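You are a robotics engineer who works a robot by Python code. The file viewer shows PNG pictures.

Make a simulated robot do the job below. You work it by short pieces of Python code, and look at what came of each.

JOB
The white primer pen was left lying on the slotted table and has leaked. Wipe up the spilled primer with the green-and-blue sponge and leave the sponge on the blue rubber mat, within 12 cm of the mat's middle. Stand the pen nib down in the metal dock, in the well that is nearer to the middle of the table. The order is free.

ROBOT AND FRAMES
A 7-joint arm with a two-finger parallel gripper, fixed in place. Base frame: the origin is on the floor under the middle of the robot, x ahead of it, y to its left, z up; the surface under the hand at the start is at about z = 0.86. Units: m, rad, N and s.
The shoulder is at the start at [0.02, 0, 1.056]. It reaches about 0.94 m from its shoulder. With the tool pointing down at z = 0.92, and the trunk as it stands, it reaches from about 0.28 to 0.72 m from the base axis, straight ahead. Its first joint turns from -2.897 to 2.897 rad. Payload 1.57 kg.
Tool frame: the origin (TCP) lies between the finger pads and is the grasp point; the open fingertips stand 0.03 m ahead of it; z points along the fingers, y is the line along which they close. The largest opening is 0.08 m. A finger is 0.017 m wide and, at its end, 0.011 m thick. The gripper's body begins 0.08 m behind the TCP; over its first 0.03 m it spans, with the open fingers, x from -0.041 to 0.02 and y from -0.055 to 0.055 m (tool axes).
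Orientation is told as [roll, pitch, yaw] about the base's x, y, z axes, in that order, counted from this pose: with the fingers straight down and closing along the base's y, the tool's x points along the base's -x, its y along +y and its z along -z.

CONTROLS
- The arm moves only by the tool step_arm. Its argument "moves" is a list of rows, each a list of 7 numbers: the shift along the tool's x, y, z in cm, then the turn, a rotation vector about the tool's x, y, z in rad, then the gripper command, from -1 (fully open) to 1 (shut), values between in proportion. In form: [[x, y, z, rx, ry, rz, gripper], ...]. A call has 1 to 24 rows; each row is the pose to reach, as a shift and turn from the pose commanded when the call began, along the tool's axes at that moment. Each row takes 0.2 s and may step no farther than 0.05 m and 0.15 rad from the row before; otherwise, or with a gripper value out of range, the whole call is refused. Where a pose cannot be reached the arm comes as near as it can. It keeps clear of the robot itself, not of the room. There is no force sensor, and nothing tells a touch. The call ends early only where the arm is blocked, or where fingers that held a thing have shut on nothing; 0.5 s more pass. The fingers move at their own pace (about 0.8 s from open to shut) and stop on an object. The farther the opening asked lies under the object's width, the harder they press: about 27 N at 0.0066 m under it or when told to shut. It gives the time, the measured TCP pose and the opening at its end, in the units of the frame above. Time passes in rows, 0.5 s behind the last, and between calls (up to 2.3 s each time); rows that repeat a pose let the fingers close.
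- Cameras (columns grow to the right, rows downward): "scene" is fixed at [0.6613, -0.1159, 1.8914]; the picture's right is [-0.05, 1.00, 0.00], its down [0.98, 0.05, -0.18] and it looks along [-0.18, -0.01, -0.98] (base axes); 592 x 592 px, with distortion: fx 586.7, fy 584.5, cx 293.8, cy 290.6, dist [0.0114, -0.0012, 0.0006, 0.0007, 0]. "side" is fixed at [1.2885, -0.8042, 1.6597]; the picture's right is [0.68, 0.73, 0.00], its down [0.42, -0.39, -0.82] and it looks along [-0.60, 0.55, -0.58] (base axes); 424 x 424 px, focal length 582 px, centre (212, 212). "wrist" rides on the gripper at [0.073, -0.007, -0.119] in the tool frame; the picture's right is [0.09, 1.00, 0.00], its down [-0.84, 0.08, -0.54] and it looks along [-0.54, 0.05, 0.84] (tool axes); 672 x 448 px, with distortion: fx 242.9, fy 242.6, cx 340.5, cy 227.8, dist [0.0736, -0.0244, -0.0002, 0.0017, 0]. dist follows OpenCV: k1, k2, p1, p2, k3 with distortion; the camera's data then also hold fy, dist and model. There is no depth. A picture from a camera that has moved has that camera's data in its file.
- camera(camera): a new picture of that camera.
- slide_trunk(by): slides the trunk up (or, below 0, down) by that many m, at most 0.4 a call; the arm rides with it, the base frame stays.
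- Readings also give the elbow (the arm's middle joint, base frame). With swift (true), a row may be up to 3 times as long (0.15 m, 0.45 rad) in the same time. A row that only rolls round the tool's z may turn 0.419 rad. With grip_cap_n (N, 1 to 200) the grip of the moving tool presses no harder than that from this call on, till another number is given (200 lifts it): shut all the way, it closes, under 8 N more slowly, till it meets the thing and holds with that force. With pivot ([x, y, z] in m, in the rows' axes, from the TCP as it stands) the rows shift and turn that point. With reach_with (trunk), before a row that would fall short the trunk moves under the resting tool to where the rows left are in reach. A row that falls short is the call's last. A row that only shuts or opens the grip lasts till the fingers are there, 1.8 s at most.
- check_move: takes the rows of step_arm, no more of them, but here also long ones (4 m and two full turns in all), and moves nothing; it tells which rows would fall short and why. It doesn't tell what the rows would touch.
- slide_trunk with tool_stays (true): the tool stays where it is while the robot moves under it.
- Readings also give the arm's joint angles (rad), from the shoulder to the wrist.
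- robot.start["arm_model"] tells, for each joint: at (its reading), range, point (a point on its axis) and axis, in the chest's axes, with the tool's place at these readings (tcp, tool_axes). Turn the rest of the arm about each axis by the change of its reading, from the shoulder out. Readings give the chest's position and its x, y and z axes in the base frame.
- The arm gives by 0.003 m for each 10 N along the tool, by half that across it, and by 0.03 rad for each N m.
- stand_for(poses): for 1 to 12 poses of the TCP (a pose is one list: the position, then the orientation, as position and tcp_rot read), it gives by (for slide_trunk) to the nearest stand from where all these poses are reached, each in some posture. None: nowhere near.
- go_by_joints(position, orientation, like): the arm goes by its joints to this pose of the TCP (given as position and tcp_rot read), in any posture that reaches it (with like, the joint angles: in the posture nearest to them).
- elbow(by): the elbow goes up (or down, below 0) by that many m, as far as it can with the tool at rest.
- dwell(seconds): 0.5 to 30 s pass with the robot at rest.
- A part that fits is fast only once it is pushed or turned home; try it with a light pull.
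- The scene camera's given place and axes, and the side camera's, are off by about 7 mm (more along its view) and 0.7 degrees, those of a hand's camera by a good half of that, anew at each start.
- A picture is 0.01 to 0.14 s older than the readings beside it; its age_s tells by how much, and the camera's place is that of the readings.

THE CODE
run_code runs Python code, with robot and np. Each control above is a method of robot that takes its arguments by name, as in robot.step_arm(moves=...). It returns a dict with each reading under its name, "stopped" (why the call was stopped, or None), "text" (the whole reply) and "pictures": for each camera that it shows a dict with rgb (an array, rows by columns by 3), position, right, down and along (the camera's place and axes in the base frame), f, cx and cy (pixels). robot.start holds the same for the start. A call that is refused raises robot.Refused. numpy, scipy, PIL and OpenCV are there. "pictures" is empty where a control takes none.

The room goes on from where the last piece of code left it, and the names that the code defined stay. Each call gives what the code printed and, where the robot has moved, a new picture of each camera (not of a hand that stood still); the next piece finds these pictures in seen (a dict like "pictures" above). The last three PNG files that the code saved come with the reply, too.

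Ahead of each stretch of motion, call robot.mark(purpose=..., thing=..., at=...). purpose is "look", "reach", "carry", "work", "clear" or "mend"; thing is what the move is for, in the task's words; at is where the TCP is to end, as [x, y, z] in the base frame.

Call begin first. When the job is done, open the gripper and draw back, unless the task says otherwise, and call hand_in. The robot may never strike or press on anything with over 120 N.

Request:
begin()

```text
The code runs in /workdir/runs/start0.
t: 0.0
position: [0.464, 0.0827, 1.1286]
tcp_rot: [0.0, 0.0, 0.0]
gripper_width: 0.0798
joint angles: [-0.133, 0.19, 0.065, 1.621, -0.012, 1.33, 0.199]
elbow: [0.1209, 0.0124, 1.4024]
trunk travel left (down, up): [-0.071, 0.044]
chest position: [-0.0004, 0.0003, 1.0559]
chest axes: [[1.0, -0.0004, 0.0], [0.0004, 1.0, 0.0], [0.0, 0.0, 1.0]]
at 0 s; pictures: scene, wrist, side
```

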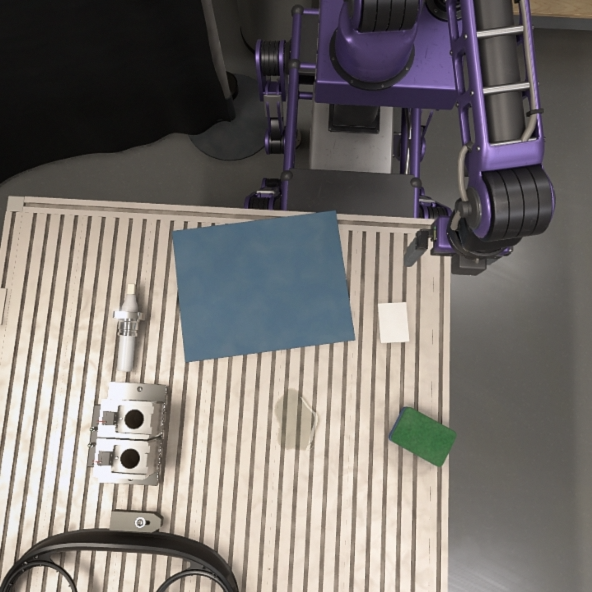

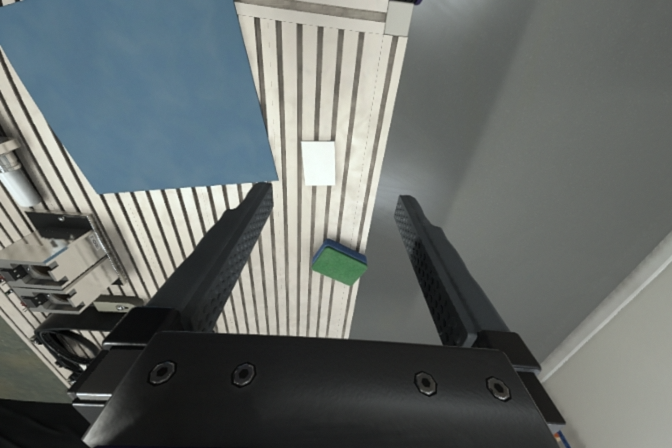

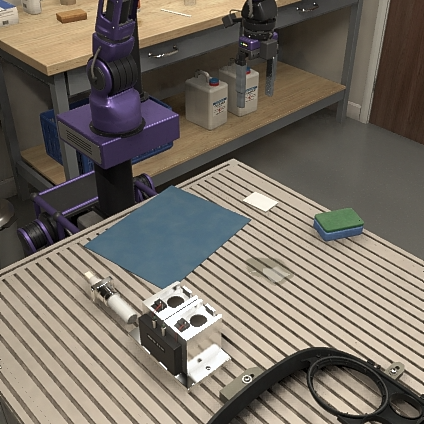

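```python
import cv2, json
from PIL import Image
S=robot.start
print({k:(v if k not in('pictures',) else list(v)) for k,v in S.items()})
for k,p in S['pictures'].items():
    print(k,{a:b for a,b in p.items() if a!='rgb'})
def crop(p,box,name,s=6):
    im=Image.fromarray(p['rgb'] if isinstance(p,dict) else p).crop(box)
    im=im.resize((im.width*s,im.height*s),Image.BICUBIC); im.save(name)
crop(S['pictures']['scene'],(70,270,200,500),'a.png',5)
crop(S['pictures']['side'],(70,250,250,410),'b.png',6)
crop(S['pictures']['wrist'],(0,110,170,340),'c.png',5)
```

```text
{'stopped': None, 'text': 't: 0.0\nposition: [0.464, 0.0827, 1.1286]\ntcp_rot: [0.0, 0.0, 0.0]\ngripper_width: 0.0798\njoint angles: [-0.133, 0.19, 0.065, 1.621, -0.012, 1.33, 0.199]\nelbow: [0.1209, 0.0124, 1.4024]\ntrunk travel left (down, up): [-0.071, 0.044]\nchest position: [-0.0004, 0.0003, 1.0559]\nchest axes: [[1.0, -0.0004, 0.0], [0.0004, 1.0, 0.0], [0.0, 0.0, 1.0]]', 't': 0.0, 'position': [0.464, 0.0827, 1.1286], 'tcp_rot': [0.0, 0.0, 0.0], 'gripper_width': 0.0798, 'joint angles': [-0.133, 0.19, 0.065, 1.621, -0.012, 1.33, 0.199], 'elbow': [0.1209, 0.0124, 1.4024], 'trunk travel left (down, up)': [-0.071, 0.044], 'chest position': [-0.0004, 0.0003, 1.0559], 'chest axes': [[1.0, -0.0004, 0.0], [0.0004, 1.0, 0.0], [0.0, 0.0, 1.0]], 'pictures': ['scene', 'wrist', 'side'], 'arm_model': {'at': [-0.13195, 0.19042, 0.06493, 1.62124, -0.01257, 1.33046, 0.19932], 'range': [[-2.86234, 2.86234], [-1.46608, 2.05949], [-2.56563, 2.56563], [0.03491, 2.56563], [-2.86234, 2.86234], [-2.00713, 2.00713], [-3.00197, 3.00197]], 'point': [[0.02, 0.0, -0.15], [0.02, 0.0, 0.0], [0.0403, 0.0027, 0.106], [0.1222, 0.0159, 0.3467], [0.2373, 0.0387, 0.355], [0.4639, 0.0843, 0.2983], [0.4639, 0.0843, 0.2283]], 'axis': [[0.0, 0.0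, -1.0], [-0.1316, 0.9913, 0.0], [0.1876, 0.0249, 0.9819], [-0.1946, 0.9808, 0.0123], [0.9521, 0.1919, -0.2381], [-0.1975, 0.9803, 0.0001], [-0.0001, 0.0, -1.0]], 'slides': [False, False, False, False, False, False, False], 'tcp': [0.4639, 0.0843, 0.0733], 'tool_axes': [[-1.0, 0.0004, 0.0001], [0.0004, 1.0, 0.0], [-0.0001, 0.0, -1.0]]}}
scene {'position': array([ 0.6613, -0.1159,  1.8914]), 'right': array([-0.0542,  0.9985,  0.    ]), 'down': array([ 0.982 ,  0.0533, -0.1813]), 'along': array([-0.1811, -0.0098, -0.9834]), 'f': 586.7, 'cx': 293.8, 'cy': 290.6, 'fy': 584.5, 'dist': array([ 0.0114, -0.0012,  0.0006,  0.0007,  0.    ]), 'model': 'radial', 'age_s': 0.071}
wrist {'position': array([0.3903, 0.0773, 1.2496]), 'right': array([-0.0908,  0.9958,  0.0024]), 'down': array([0.8375, 0.0752, 0.5412]), 'along': array([ 0.5389,  0.0511, -0.8408]), 'f': 242.9, 'cx': 340.5, 'cy': 227.8, 'fy': 242.6, 'dist': array([ 0.0736, -0.0244, -0.0002,  0.0017,  0.    ]), 'model': 'radial', 'age_s': 0.046}
side {'position': array([ 1.2885, -0.8042,  1.6597]), 'right': array([0.6792, 0.7339, 0.    ]), 'down': array([ 0.4236, -0.392 , -0.8166]), 'along': array([-0.5994,  0.5547, -0.5771]), 'f': 582.5, 'cx': 212.0, 'cy': 212.0, 'age_s': 0.087}
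at 0 s; pictures: a.png, b.png, c.png
```

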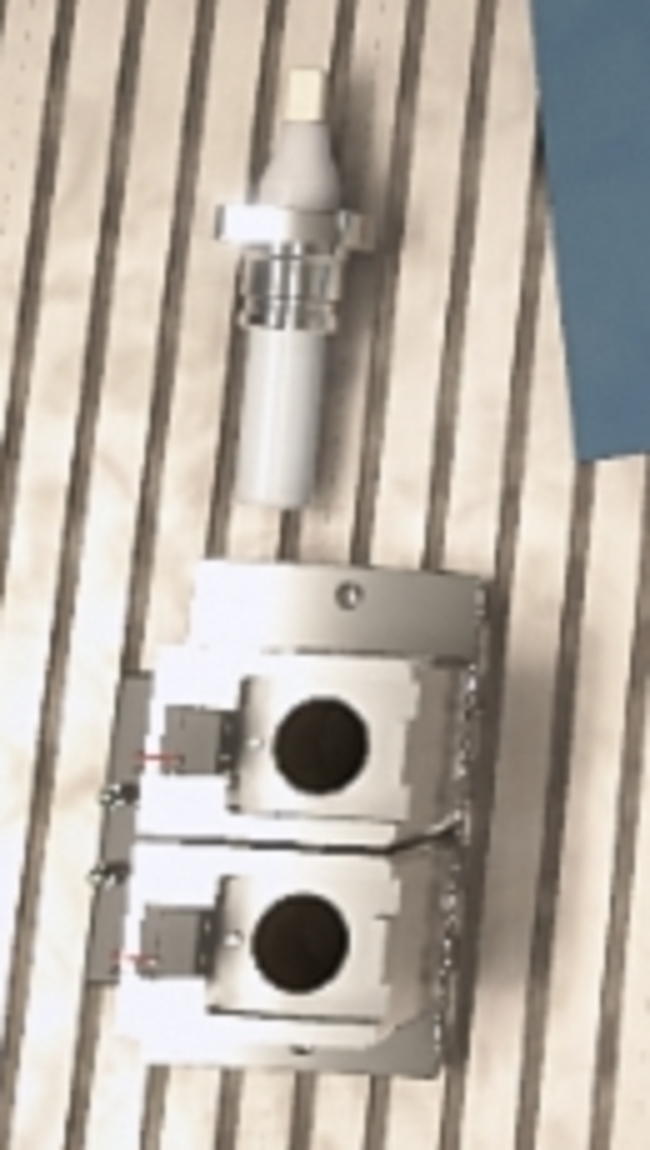

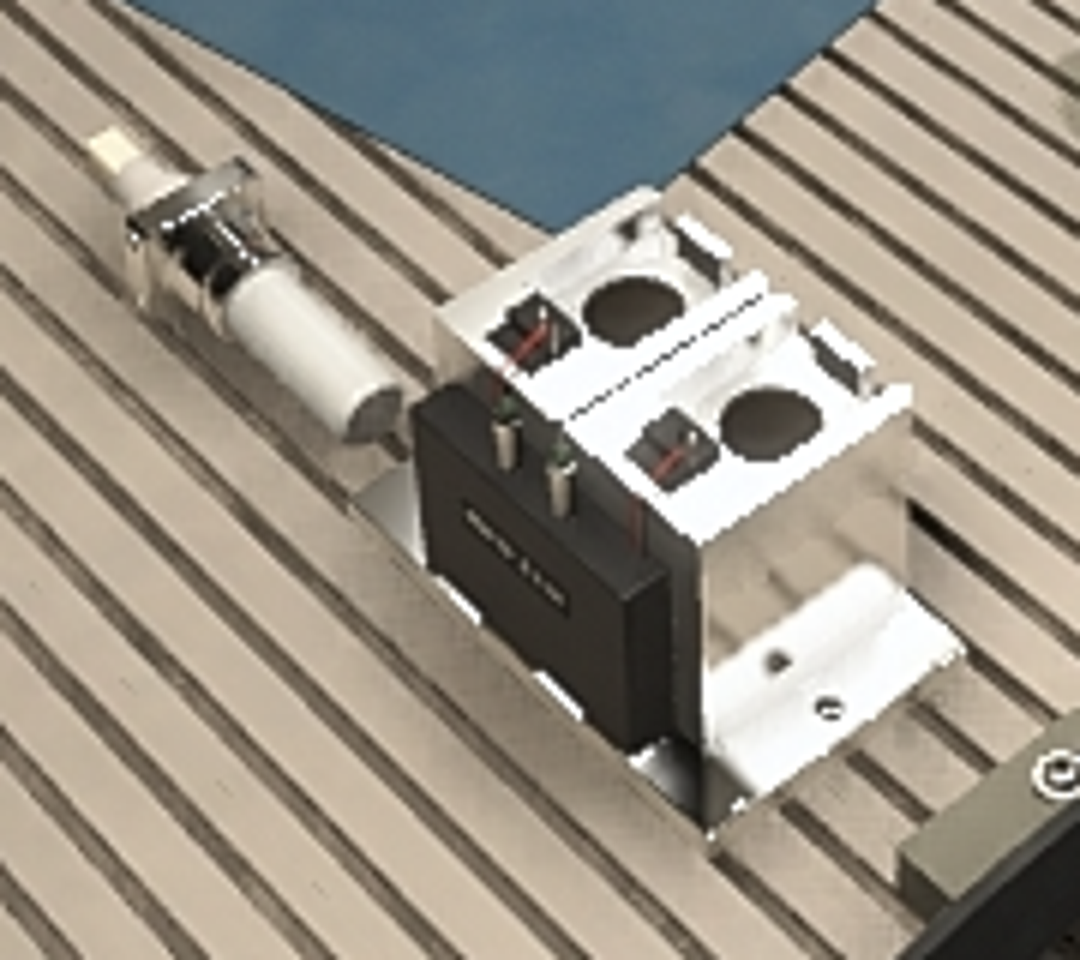

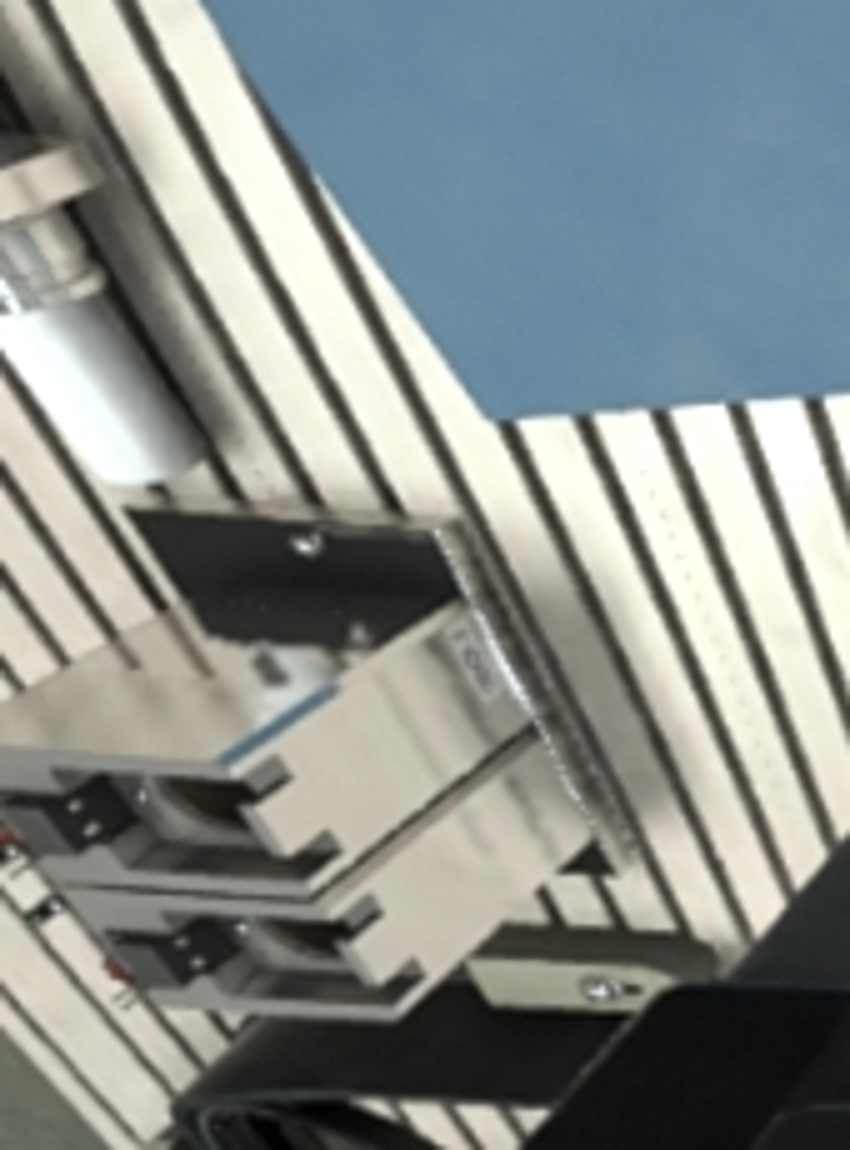

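```python
from scipy.spatial.transform import Rotation as Rot
from scipy.optimize import least_squares
def camR(p): 
    R=np.array([p['right'],p['down'],p['along']],float)
    U,_,Vt=np.linalg.svd(R); return U@Vt
def camK(p): return np.array([[p['f'],0,p['cx']],[0,p.get('fy',p['f']),p['cy']],[0,0,1.]])
def camD(p): return np.array(p.get('dist',np.zeros(5)),float)
def ray(p,uv):
    n=cv2.undistortPoints(np.array(uv,float).reshape(-1,1,2),camK(p),camD(p)).reshape(-1,2)
    d=np.c_[n,np.ones(len(n))]@camR(p)
    d/=np.linalg.norm(d,axis=1)[:,None]
    return d[0] if np.ndim(uv)==1 else d
def onz(p,uv,z):
    d=ray(p,uv); o=np.array(p['position'])
    return o+d*((z-o[2])/d[...,2])[...,None]
def proj(p,X):
    X=np.array(X,float); Xc=(X.reshape(-1,3)-p['position'])@camR(p).T
    uv=cv2.projectPoints(Xc,np.zeros(3),np.zeros(3),camK(p),camD(p))[0].reshape(-1,2)
    return uv[0] if X.ndim==1 else uv
def tri(obs):
    A=np.zeros((3,3));b=np.zeros(3)
    for p,uv in obs:
        d=ray(p,uv);M=np.eye(3)-np.outer(d,d);A+=M;b+=M@p['position']
    X=np.linalg.solve(A,b)
    return X,[np.round(proj(p,X)-uv,1) for p,uv in obs]
def avg(cam,n=6):
    ps=[robot.camera(camera=cam)['pictures'][cam] for _ in range(n)]
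    p=dict(ps[-1]); p['rgb']=np.mean([q['rgb'].astype(float) for q in ps],0).round().astype(np.uint8); return p
def crop(p,box,name,s=6,grid=10,pts=None,gamma=1.0,lines=None):
    a=p['rgb'] if isinstance(p,dict) else p
    if gamma!=1: a=(255*(a/255.)**gamma).astype(np.uint8)
    im=Image.fromarray(a).crop(box)
    im=np.array(im.resize((im.width*s,im.height*s),Image.BICUBIC))
    T=lambda u,v:(int(round((u-box[0]+.5)*s-.5)),int(round((v-box[1]+.5)*s-.5)))
    if grid:
        for u in range(-(-box[0]//grid)*grid,box[2],grid):
            x,_=T(u,0); cv2.line(im,(x,0),(x,8),(255,0,0),1); cv2.putText(im,str(u),(x-12,20),0,0.38,(255,0,0),1)
            for v in range(-(-box[1]//grid)*grid,box[3],grid):
                cv2.circle(im,T(u,v),1,(255,0,0),-1)
        for v in range(-(-box[1]//grid)*grid,box[3],grid):
            _,y=T(0,v); cv2.line(im,(0,y),(8,y),(255,0,0),1); cv2.putText(im,str(v),(10,y+4),0,0.38,(255,0,0),1)
    if pts is not None:
        for q in pts: cv2.drawMarker(im,T(*q),(0,255,0),0,8,1)
    if lines is not None:
        for L in lines:
            for a_,b_ in zip(L[:-1],L[1:]): cv2.line(im,T(*a_),T(*b_),(255,0,255),1,cv2.LINE_AA)
    Image.fromarray(im).save(name)
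np.set_printoptions(precision=4,suppress=True,linewidth=160)
r=robot.camera(camera='scene'); print(r['text'])
sc0=avg('scene');sd0=avg('side');w0=avg('wrist')
print(robot.camera(camera='scene')['text'])
crop(sc0,(160,190,470,480),'a.png',4,20)
crop(sd0,(70,145,380,305),'b.png',5,20)
crop(w0,(80,0,430,300),'c.png',4,20)
```

```text
taken
taken
at 0 s; pictures: a.png, b.png, c.png
```

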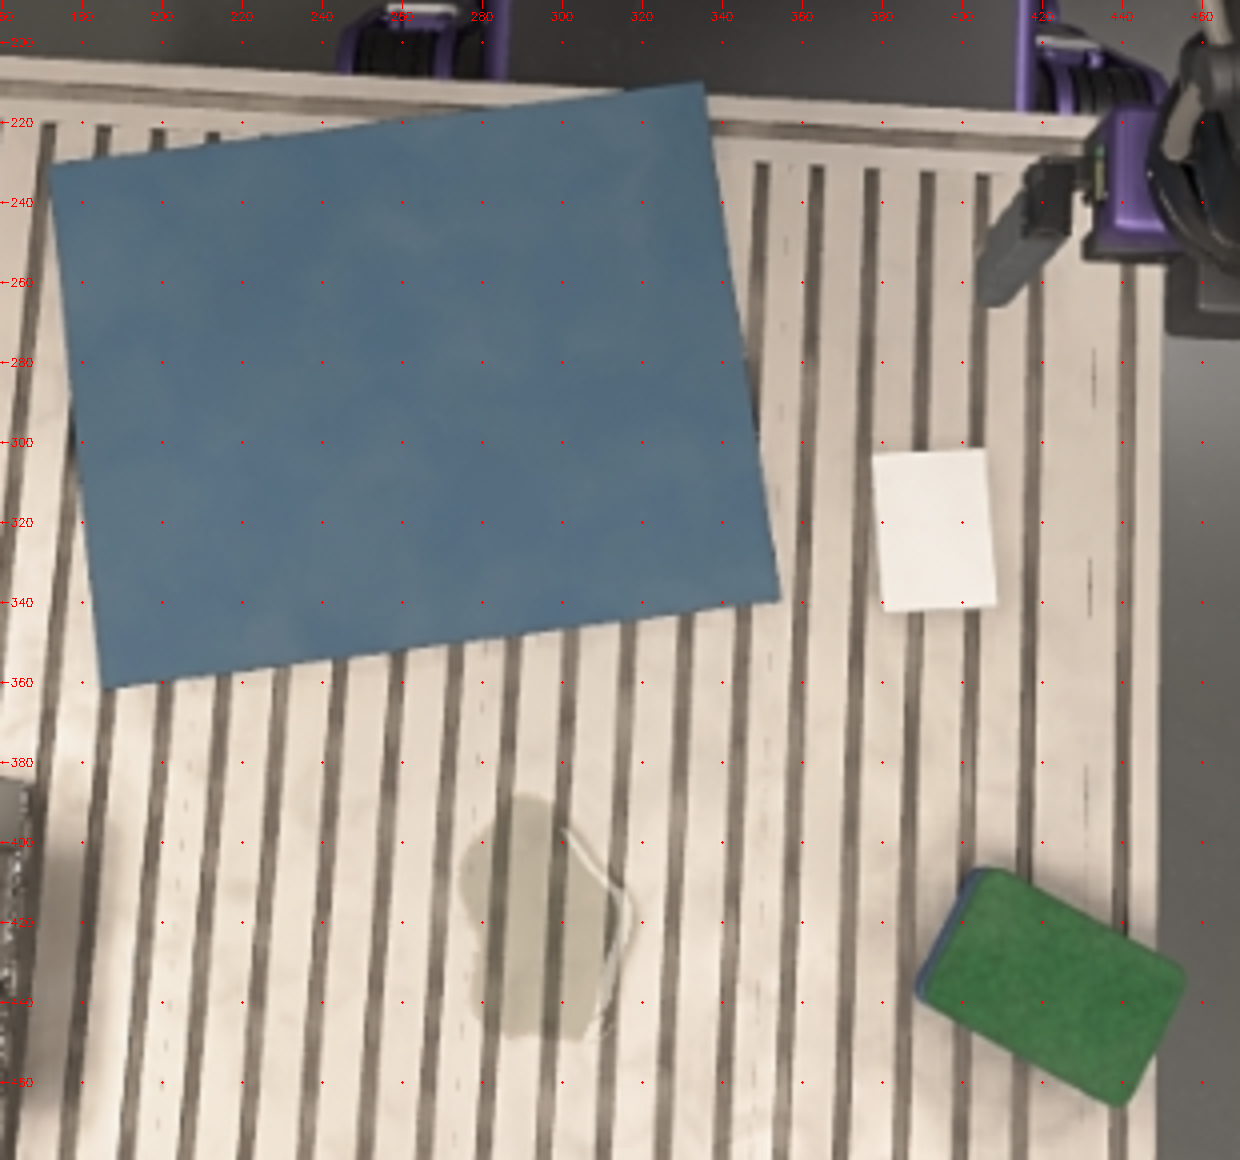

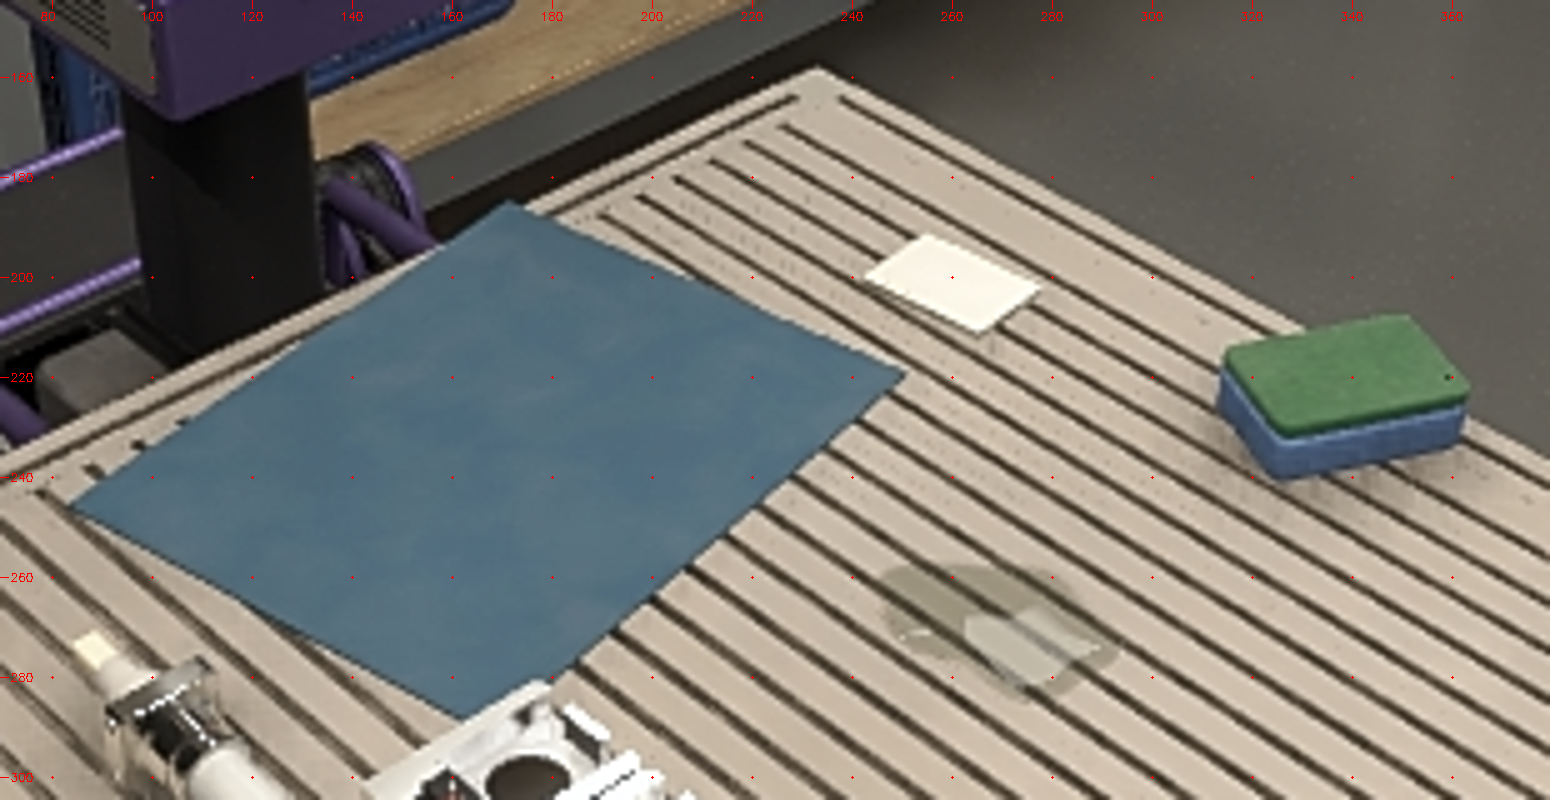

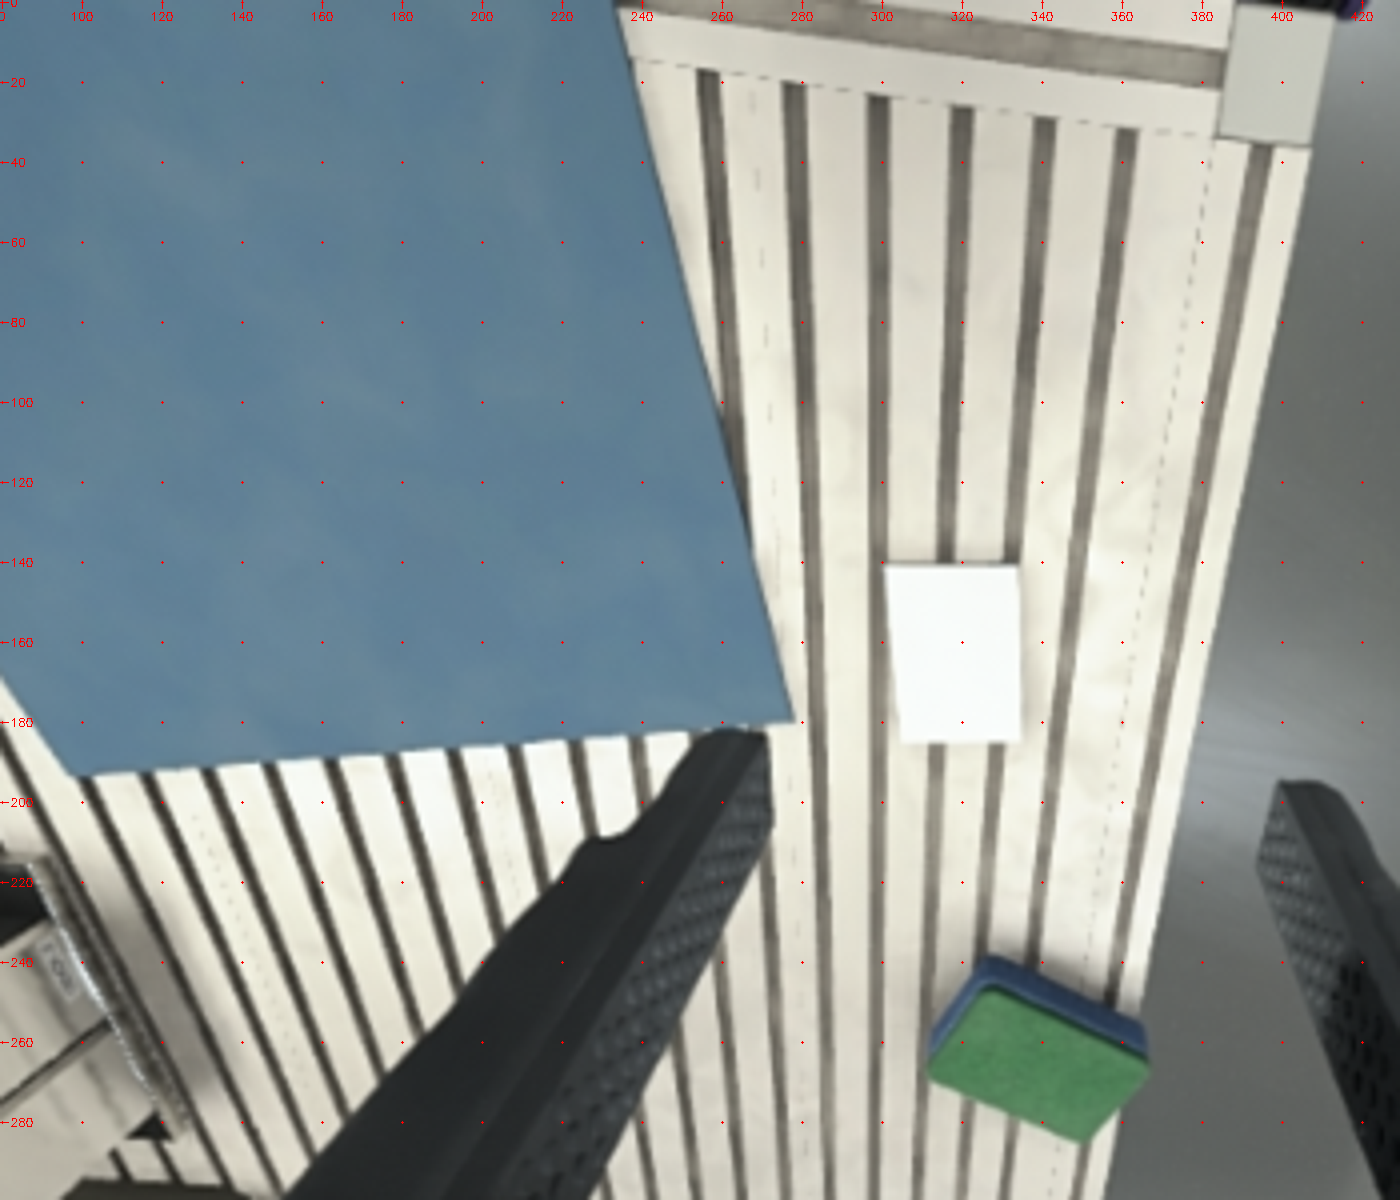

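```python
def U(box,s): return lambda x,y:(box[0]+(x+.5)/s-.5,box[1]+(y+.5)/s-.5)
a=U((160,190),4);b=U((70,145),5);c=U((80,0),4)
OBS={
'matA':{'sc':a(50,165),'sd':b(67,506)},
'matB':{'sc':a(704,81),'sd':b(510,199)},
'matC':{'sc':a(781,599),'sd':b(907,374),'w0':c(795,722)},
'matD':{'sc':a(103,690),'w0':c(70,777)},
'c1':{'sc':a(872,453),'sd':b(863,276),'w0':c(884,566)},
'c2':{'sc':a(984,448),'sd':b(927,234),'w0':c(1019,566)},
'c3':{'sc':a(997,606),'sd':b(1043,288),'w0':c(1021,742)},
'c4':{'sc':a(884,612),'sd':b(978,333),'w0':c(902,742)},
's1':{'sc':a(763,162),'sd':b(600,214),'w0':c(707,69)},
's2':{'sc':a(817,165),'sd':b(638,196),'w0':c(793,82)},
's3':{'sc':a(872,168),'sd':b(675,177),'w0':c(878,95)},
's4':{'sc':a(928,171),'sd':b(710,159),'w0':c(962,106)},
's5':{'sc':a(983,173),'sd':b(745,141),'w0':c(1045,117)},
's6':{'sd':b(780,124),'w0':c(1127,128)},
}
a=U((70,270),5);b=U((70,250),6);c=U((0,110),5)
OBS.update({'well1':{'sc':a(321,746),'sd':b(633,311)},'well2':{'sc':a(300,943),'sd':b(771,424)},
'nib':{'sc':a(307,68),'sd':b(100,135)},'screw1':{'sc':a(348,596),'w0':c(307,543)},
'clamp':{'sc':(140.3,522.3),'sd':b(1060,775),'w0':c(598,989)}})
P={'sc':sc0,'sd':sd0,'w0':w0}
for k,o in OBS.items():
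    print(k,*tri([(P[n],np.array(uv)) for n,uv in o.items()]))
crop(sc0,(80,370,180,495),'a.png',10,10)
crop(sc0,(100,275,160,380),'b.png',11,10)
crop(sd0,(120,270,240,400),'c.png',10,10,gamma=2)
```

```text
matA [ 0.3813 -0.3458  0.8817] [array([1.4, 1.5]), array([-1.7, -0.5])]
matB [ 0.3284 -0.0567  0.8871] [array([1.4, 1.7]), array([-1.6, -0.3])]
matC [ 0.5534 -0.0098  0.873 ] [array([ 3.3, -0.4]), array([-2.5,  1.2]), array([-0.4,  2.6])]
matD [ 0.6083 -0.3087  0.8629] [array([-0.4, -0.5]), array([0.8, 0.5])]
c1 [0.4875 0.0272 0.8781] [array([ 3.3, -0.5]), array([-2.5,  1. ]), array([-0.4,  3.2])]
c2 [0.4828 0.0763 0.8779] [array([ 3.4, -0.4]), array([-2.5,  0.9]), array([-0.7,  3.1])]
c3 [0.5521 0.0832 0.8768] [array([ 3.3, -0.2]), array([-2.7,  1.2]), array([-0.3,  2.7])]
c4 [0.5567 0.0342 0.8764] [array([ 3.1, -0.6]), array([-2.4,  1.2]), array([-0.4,  2.7])]
s1 [ 0.3567 -0.0243  0.8751] [array([ 3.6, -0.5]), array([-2. ,  0.5]), array([-1.5,  4.2])]
s2 [0.3571 0.0001 0.8754] [array([ 3.7, -0.4]), array([-2.1,  0.5]), array([-1.6,  4.2])]
s3 [0.3576 0.0246 0.8765] [array([ 3.6, -0.3]), array([-2.1,  0.5]), array([-1.7,  4.2])]
s4 [0.3577 0.049  0.877 ] [array([ 3.4, -0.4]), array([-2. ,  0.4]), array([-1.6,  4.1])]
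s5 [0.3578 0.0733 0.8778] [array([ 3.3, -0.3]), array([-2. ,  0.4]), array([-1.7,  4. ])]
s6 [0.3568 0.1015 0.8773] [array([-1.3, -0.1]), array([1.7, 2.9])]
well1 [ 0.7086 -0.3593  0.9583] [array([1.7, 2. ]), array([-2.4, -0.3])]
well2 [ 0.7681 -0.3597  0.9578] [array([1.7, 2.1]), array([-2.5, -0.3])]
nib [ 0.485  -0.4012  0.9068] [array([1.7, 1.7]), array([-2. , -0.5])]
screw1 [ 0.6585 -0.3825  0.8691] [array([-0.3, -0.5]), array([0.7, 0.4])]
clamp [ 0.87   -0.3496  0.8897] [array([ 2. , -0.7]), array([-3.9,  1.3]), array([1.2, 2.4])]
at 0 s; pictures: a.png, b.png, c.png
```

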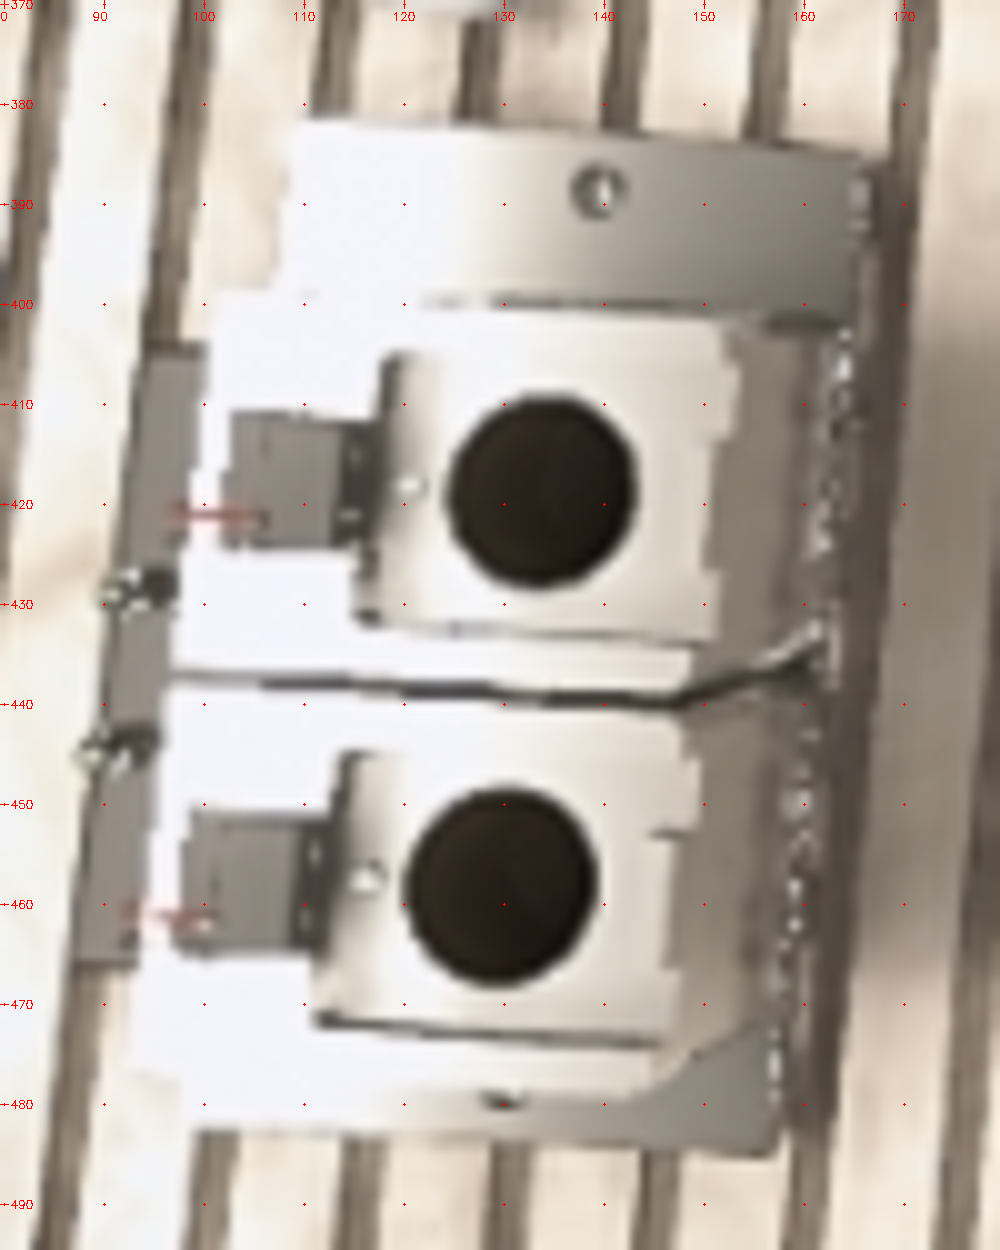

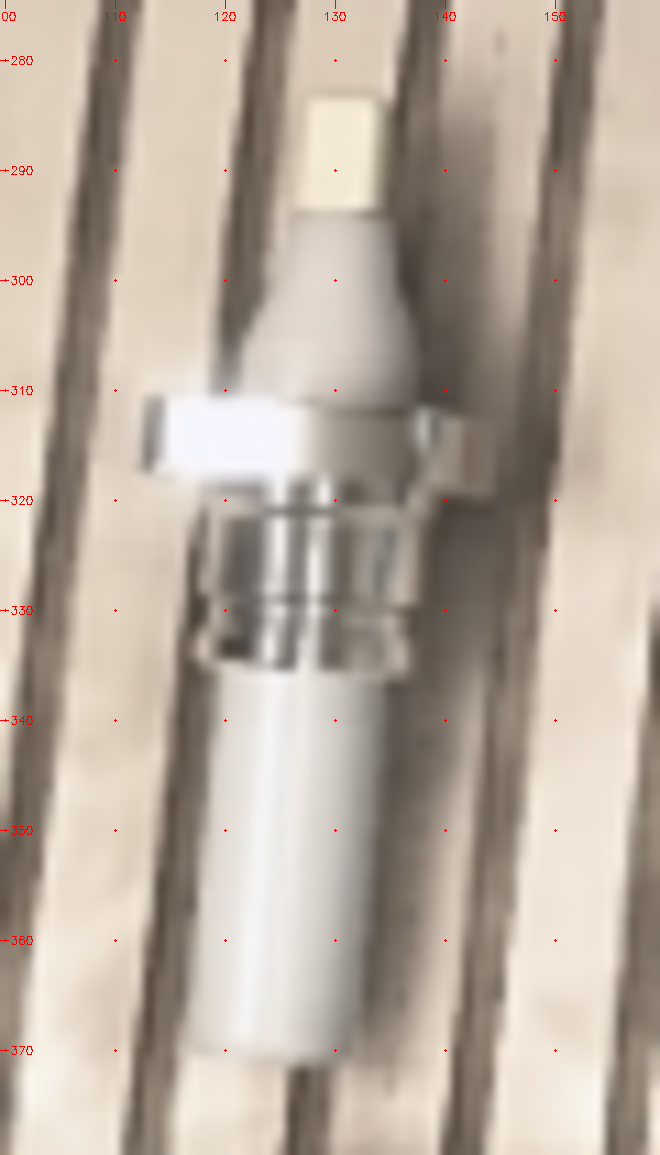

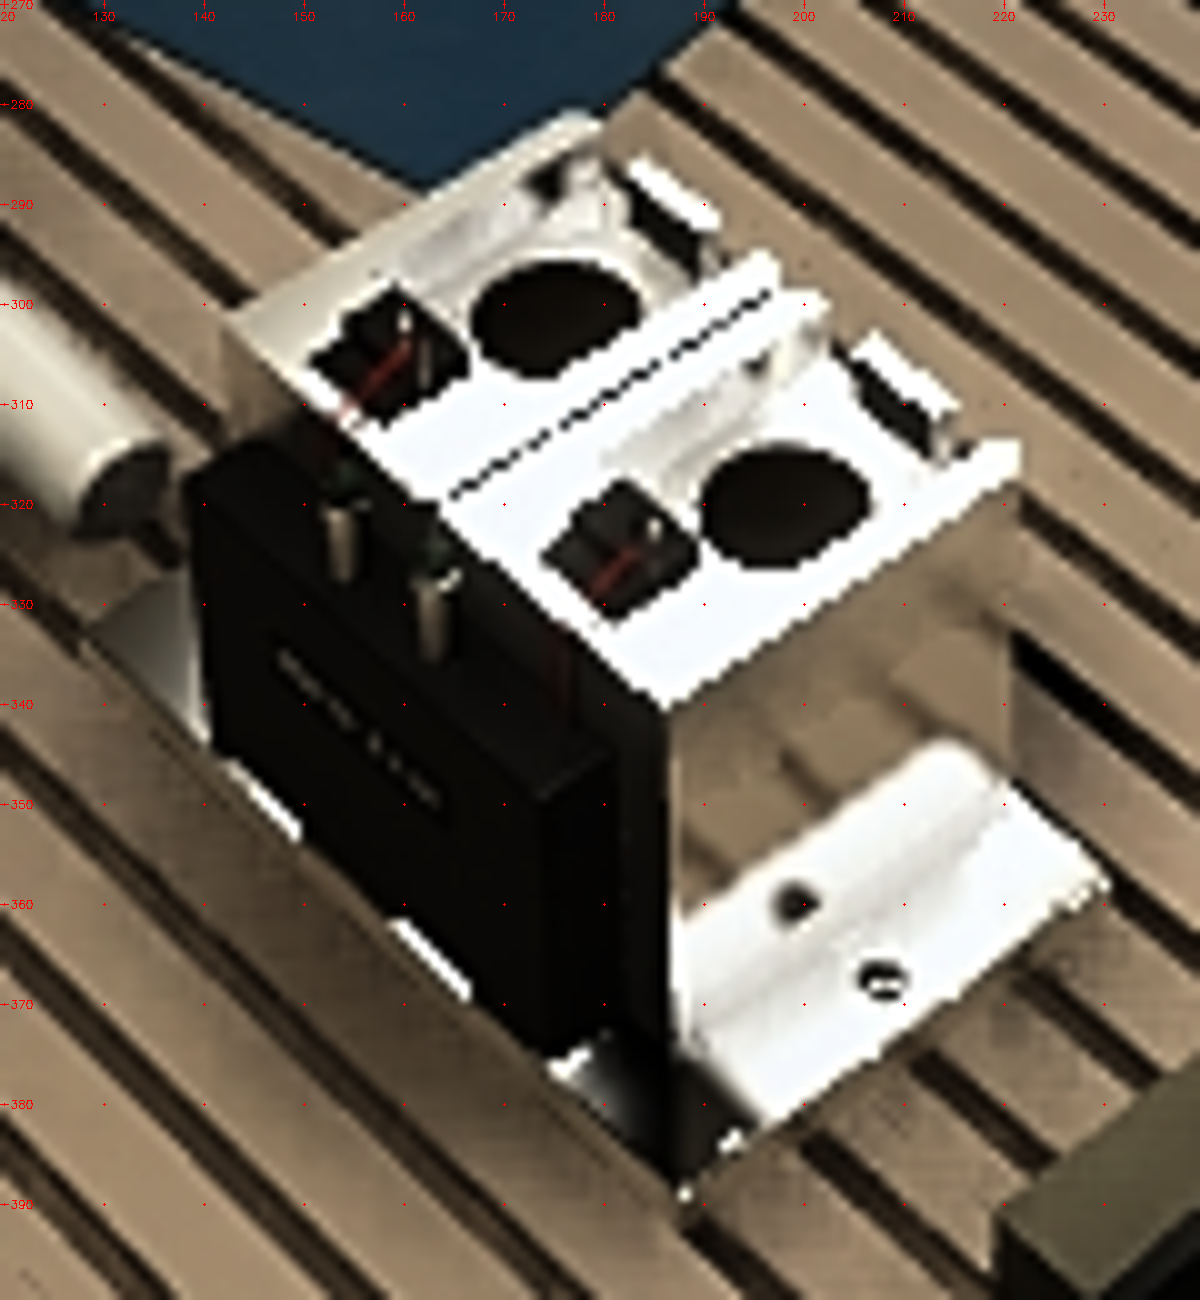

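```python
for uv in [(423,423),(423,262),(233,158),(0,275),(0,395),(25,423),(300,423)]:
    print(uv,onz(sd0,uv,0.865))
for uv in [(9,196),(450,225),(448,591),(0,591),(0,260)]:
    print(uv,onz(sc0,uv,0.865))
for uv in [(0,305),(70,385),(352,338),(413,5)]:
    print(uv,onz(w0,uv,0.865))
crop(w0,(0,250,200,448),'a.png',5,20,gamma=0.7)
crop(sd0,(0,140,424,424),'b.png',3,50)
crop(sc0,(0,180,480,592),'c.png',3,50)
```

```text
(423, 423) [ 1.1065 -0.1865  0.865 ]
(423, 262) [0.8993 0.162  0.865 ]
(233, 158) [0.3151 0.1744 0.865 ]
(0, 275) [ 0.3322 -0.5114  0.865 ]
(0, 395) [ 0.6084 -0.6475  0.865 ]
(25, 423) [ 0.684 -0.643  0.865]
(300, 423) [ 0.9759 -0.3276  0.865 ]
(9, 196) [ 0.324  -0.6563  0.865 ]
(450, 225) [0.3356 0.1502 0.865 ]
(448, 591) [0.954  0.1497 0.865 ]
(0, 591) [ 0.9929 -0.574   0.865 ]
(0, 260) [ 0.4448 -0.6553  0.865 ]
(0, 305) [ 0.9086 -0.6373  0.865 ]
(70, 385) [ 1.2593 -0.6468  0.865 ]
(352, 338) [0.9753 0.1615 0.865 ]
(413, 5) [0.3254 0.1556 0.865 ]
at 0 s; pictures: a.png, b.png, c.png
```

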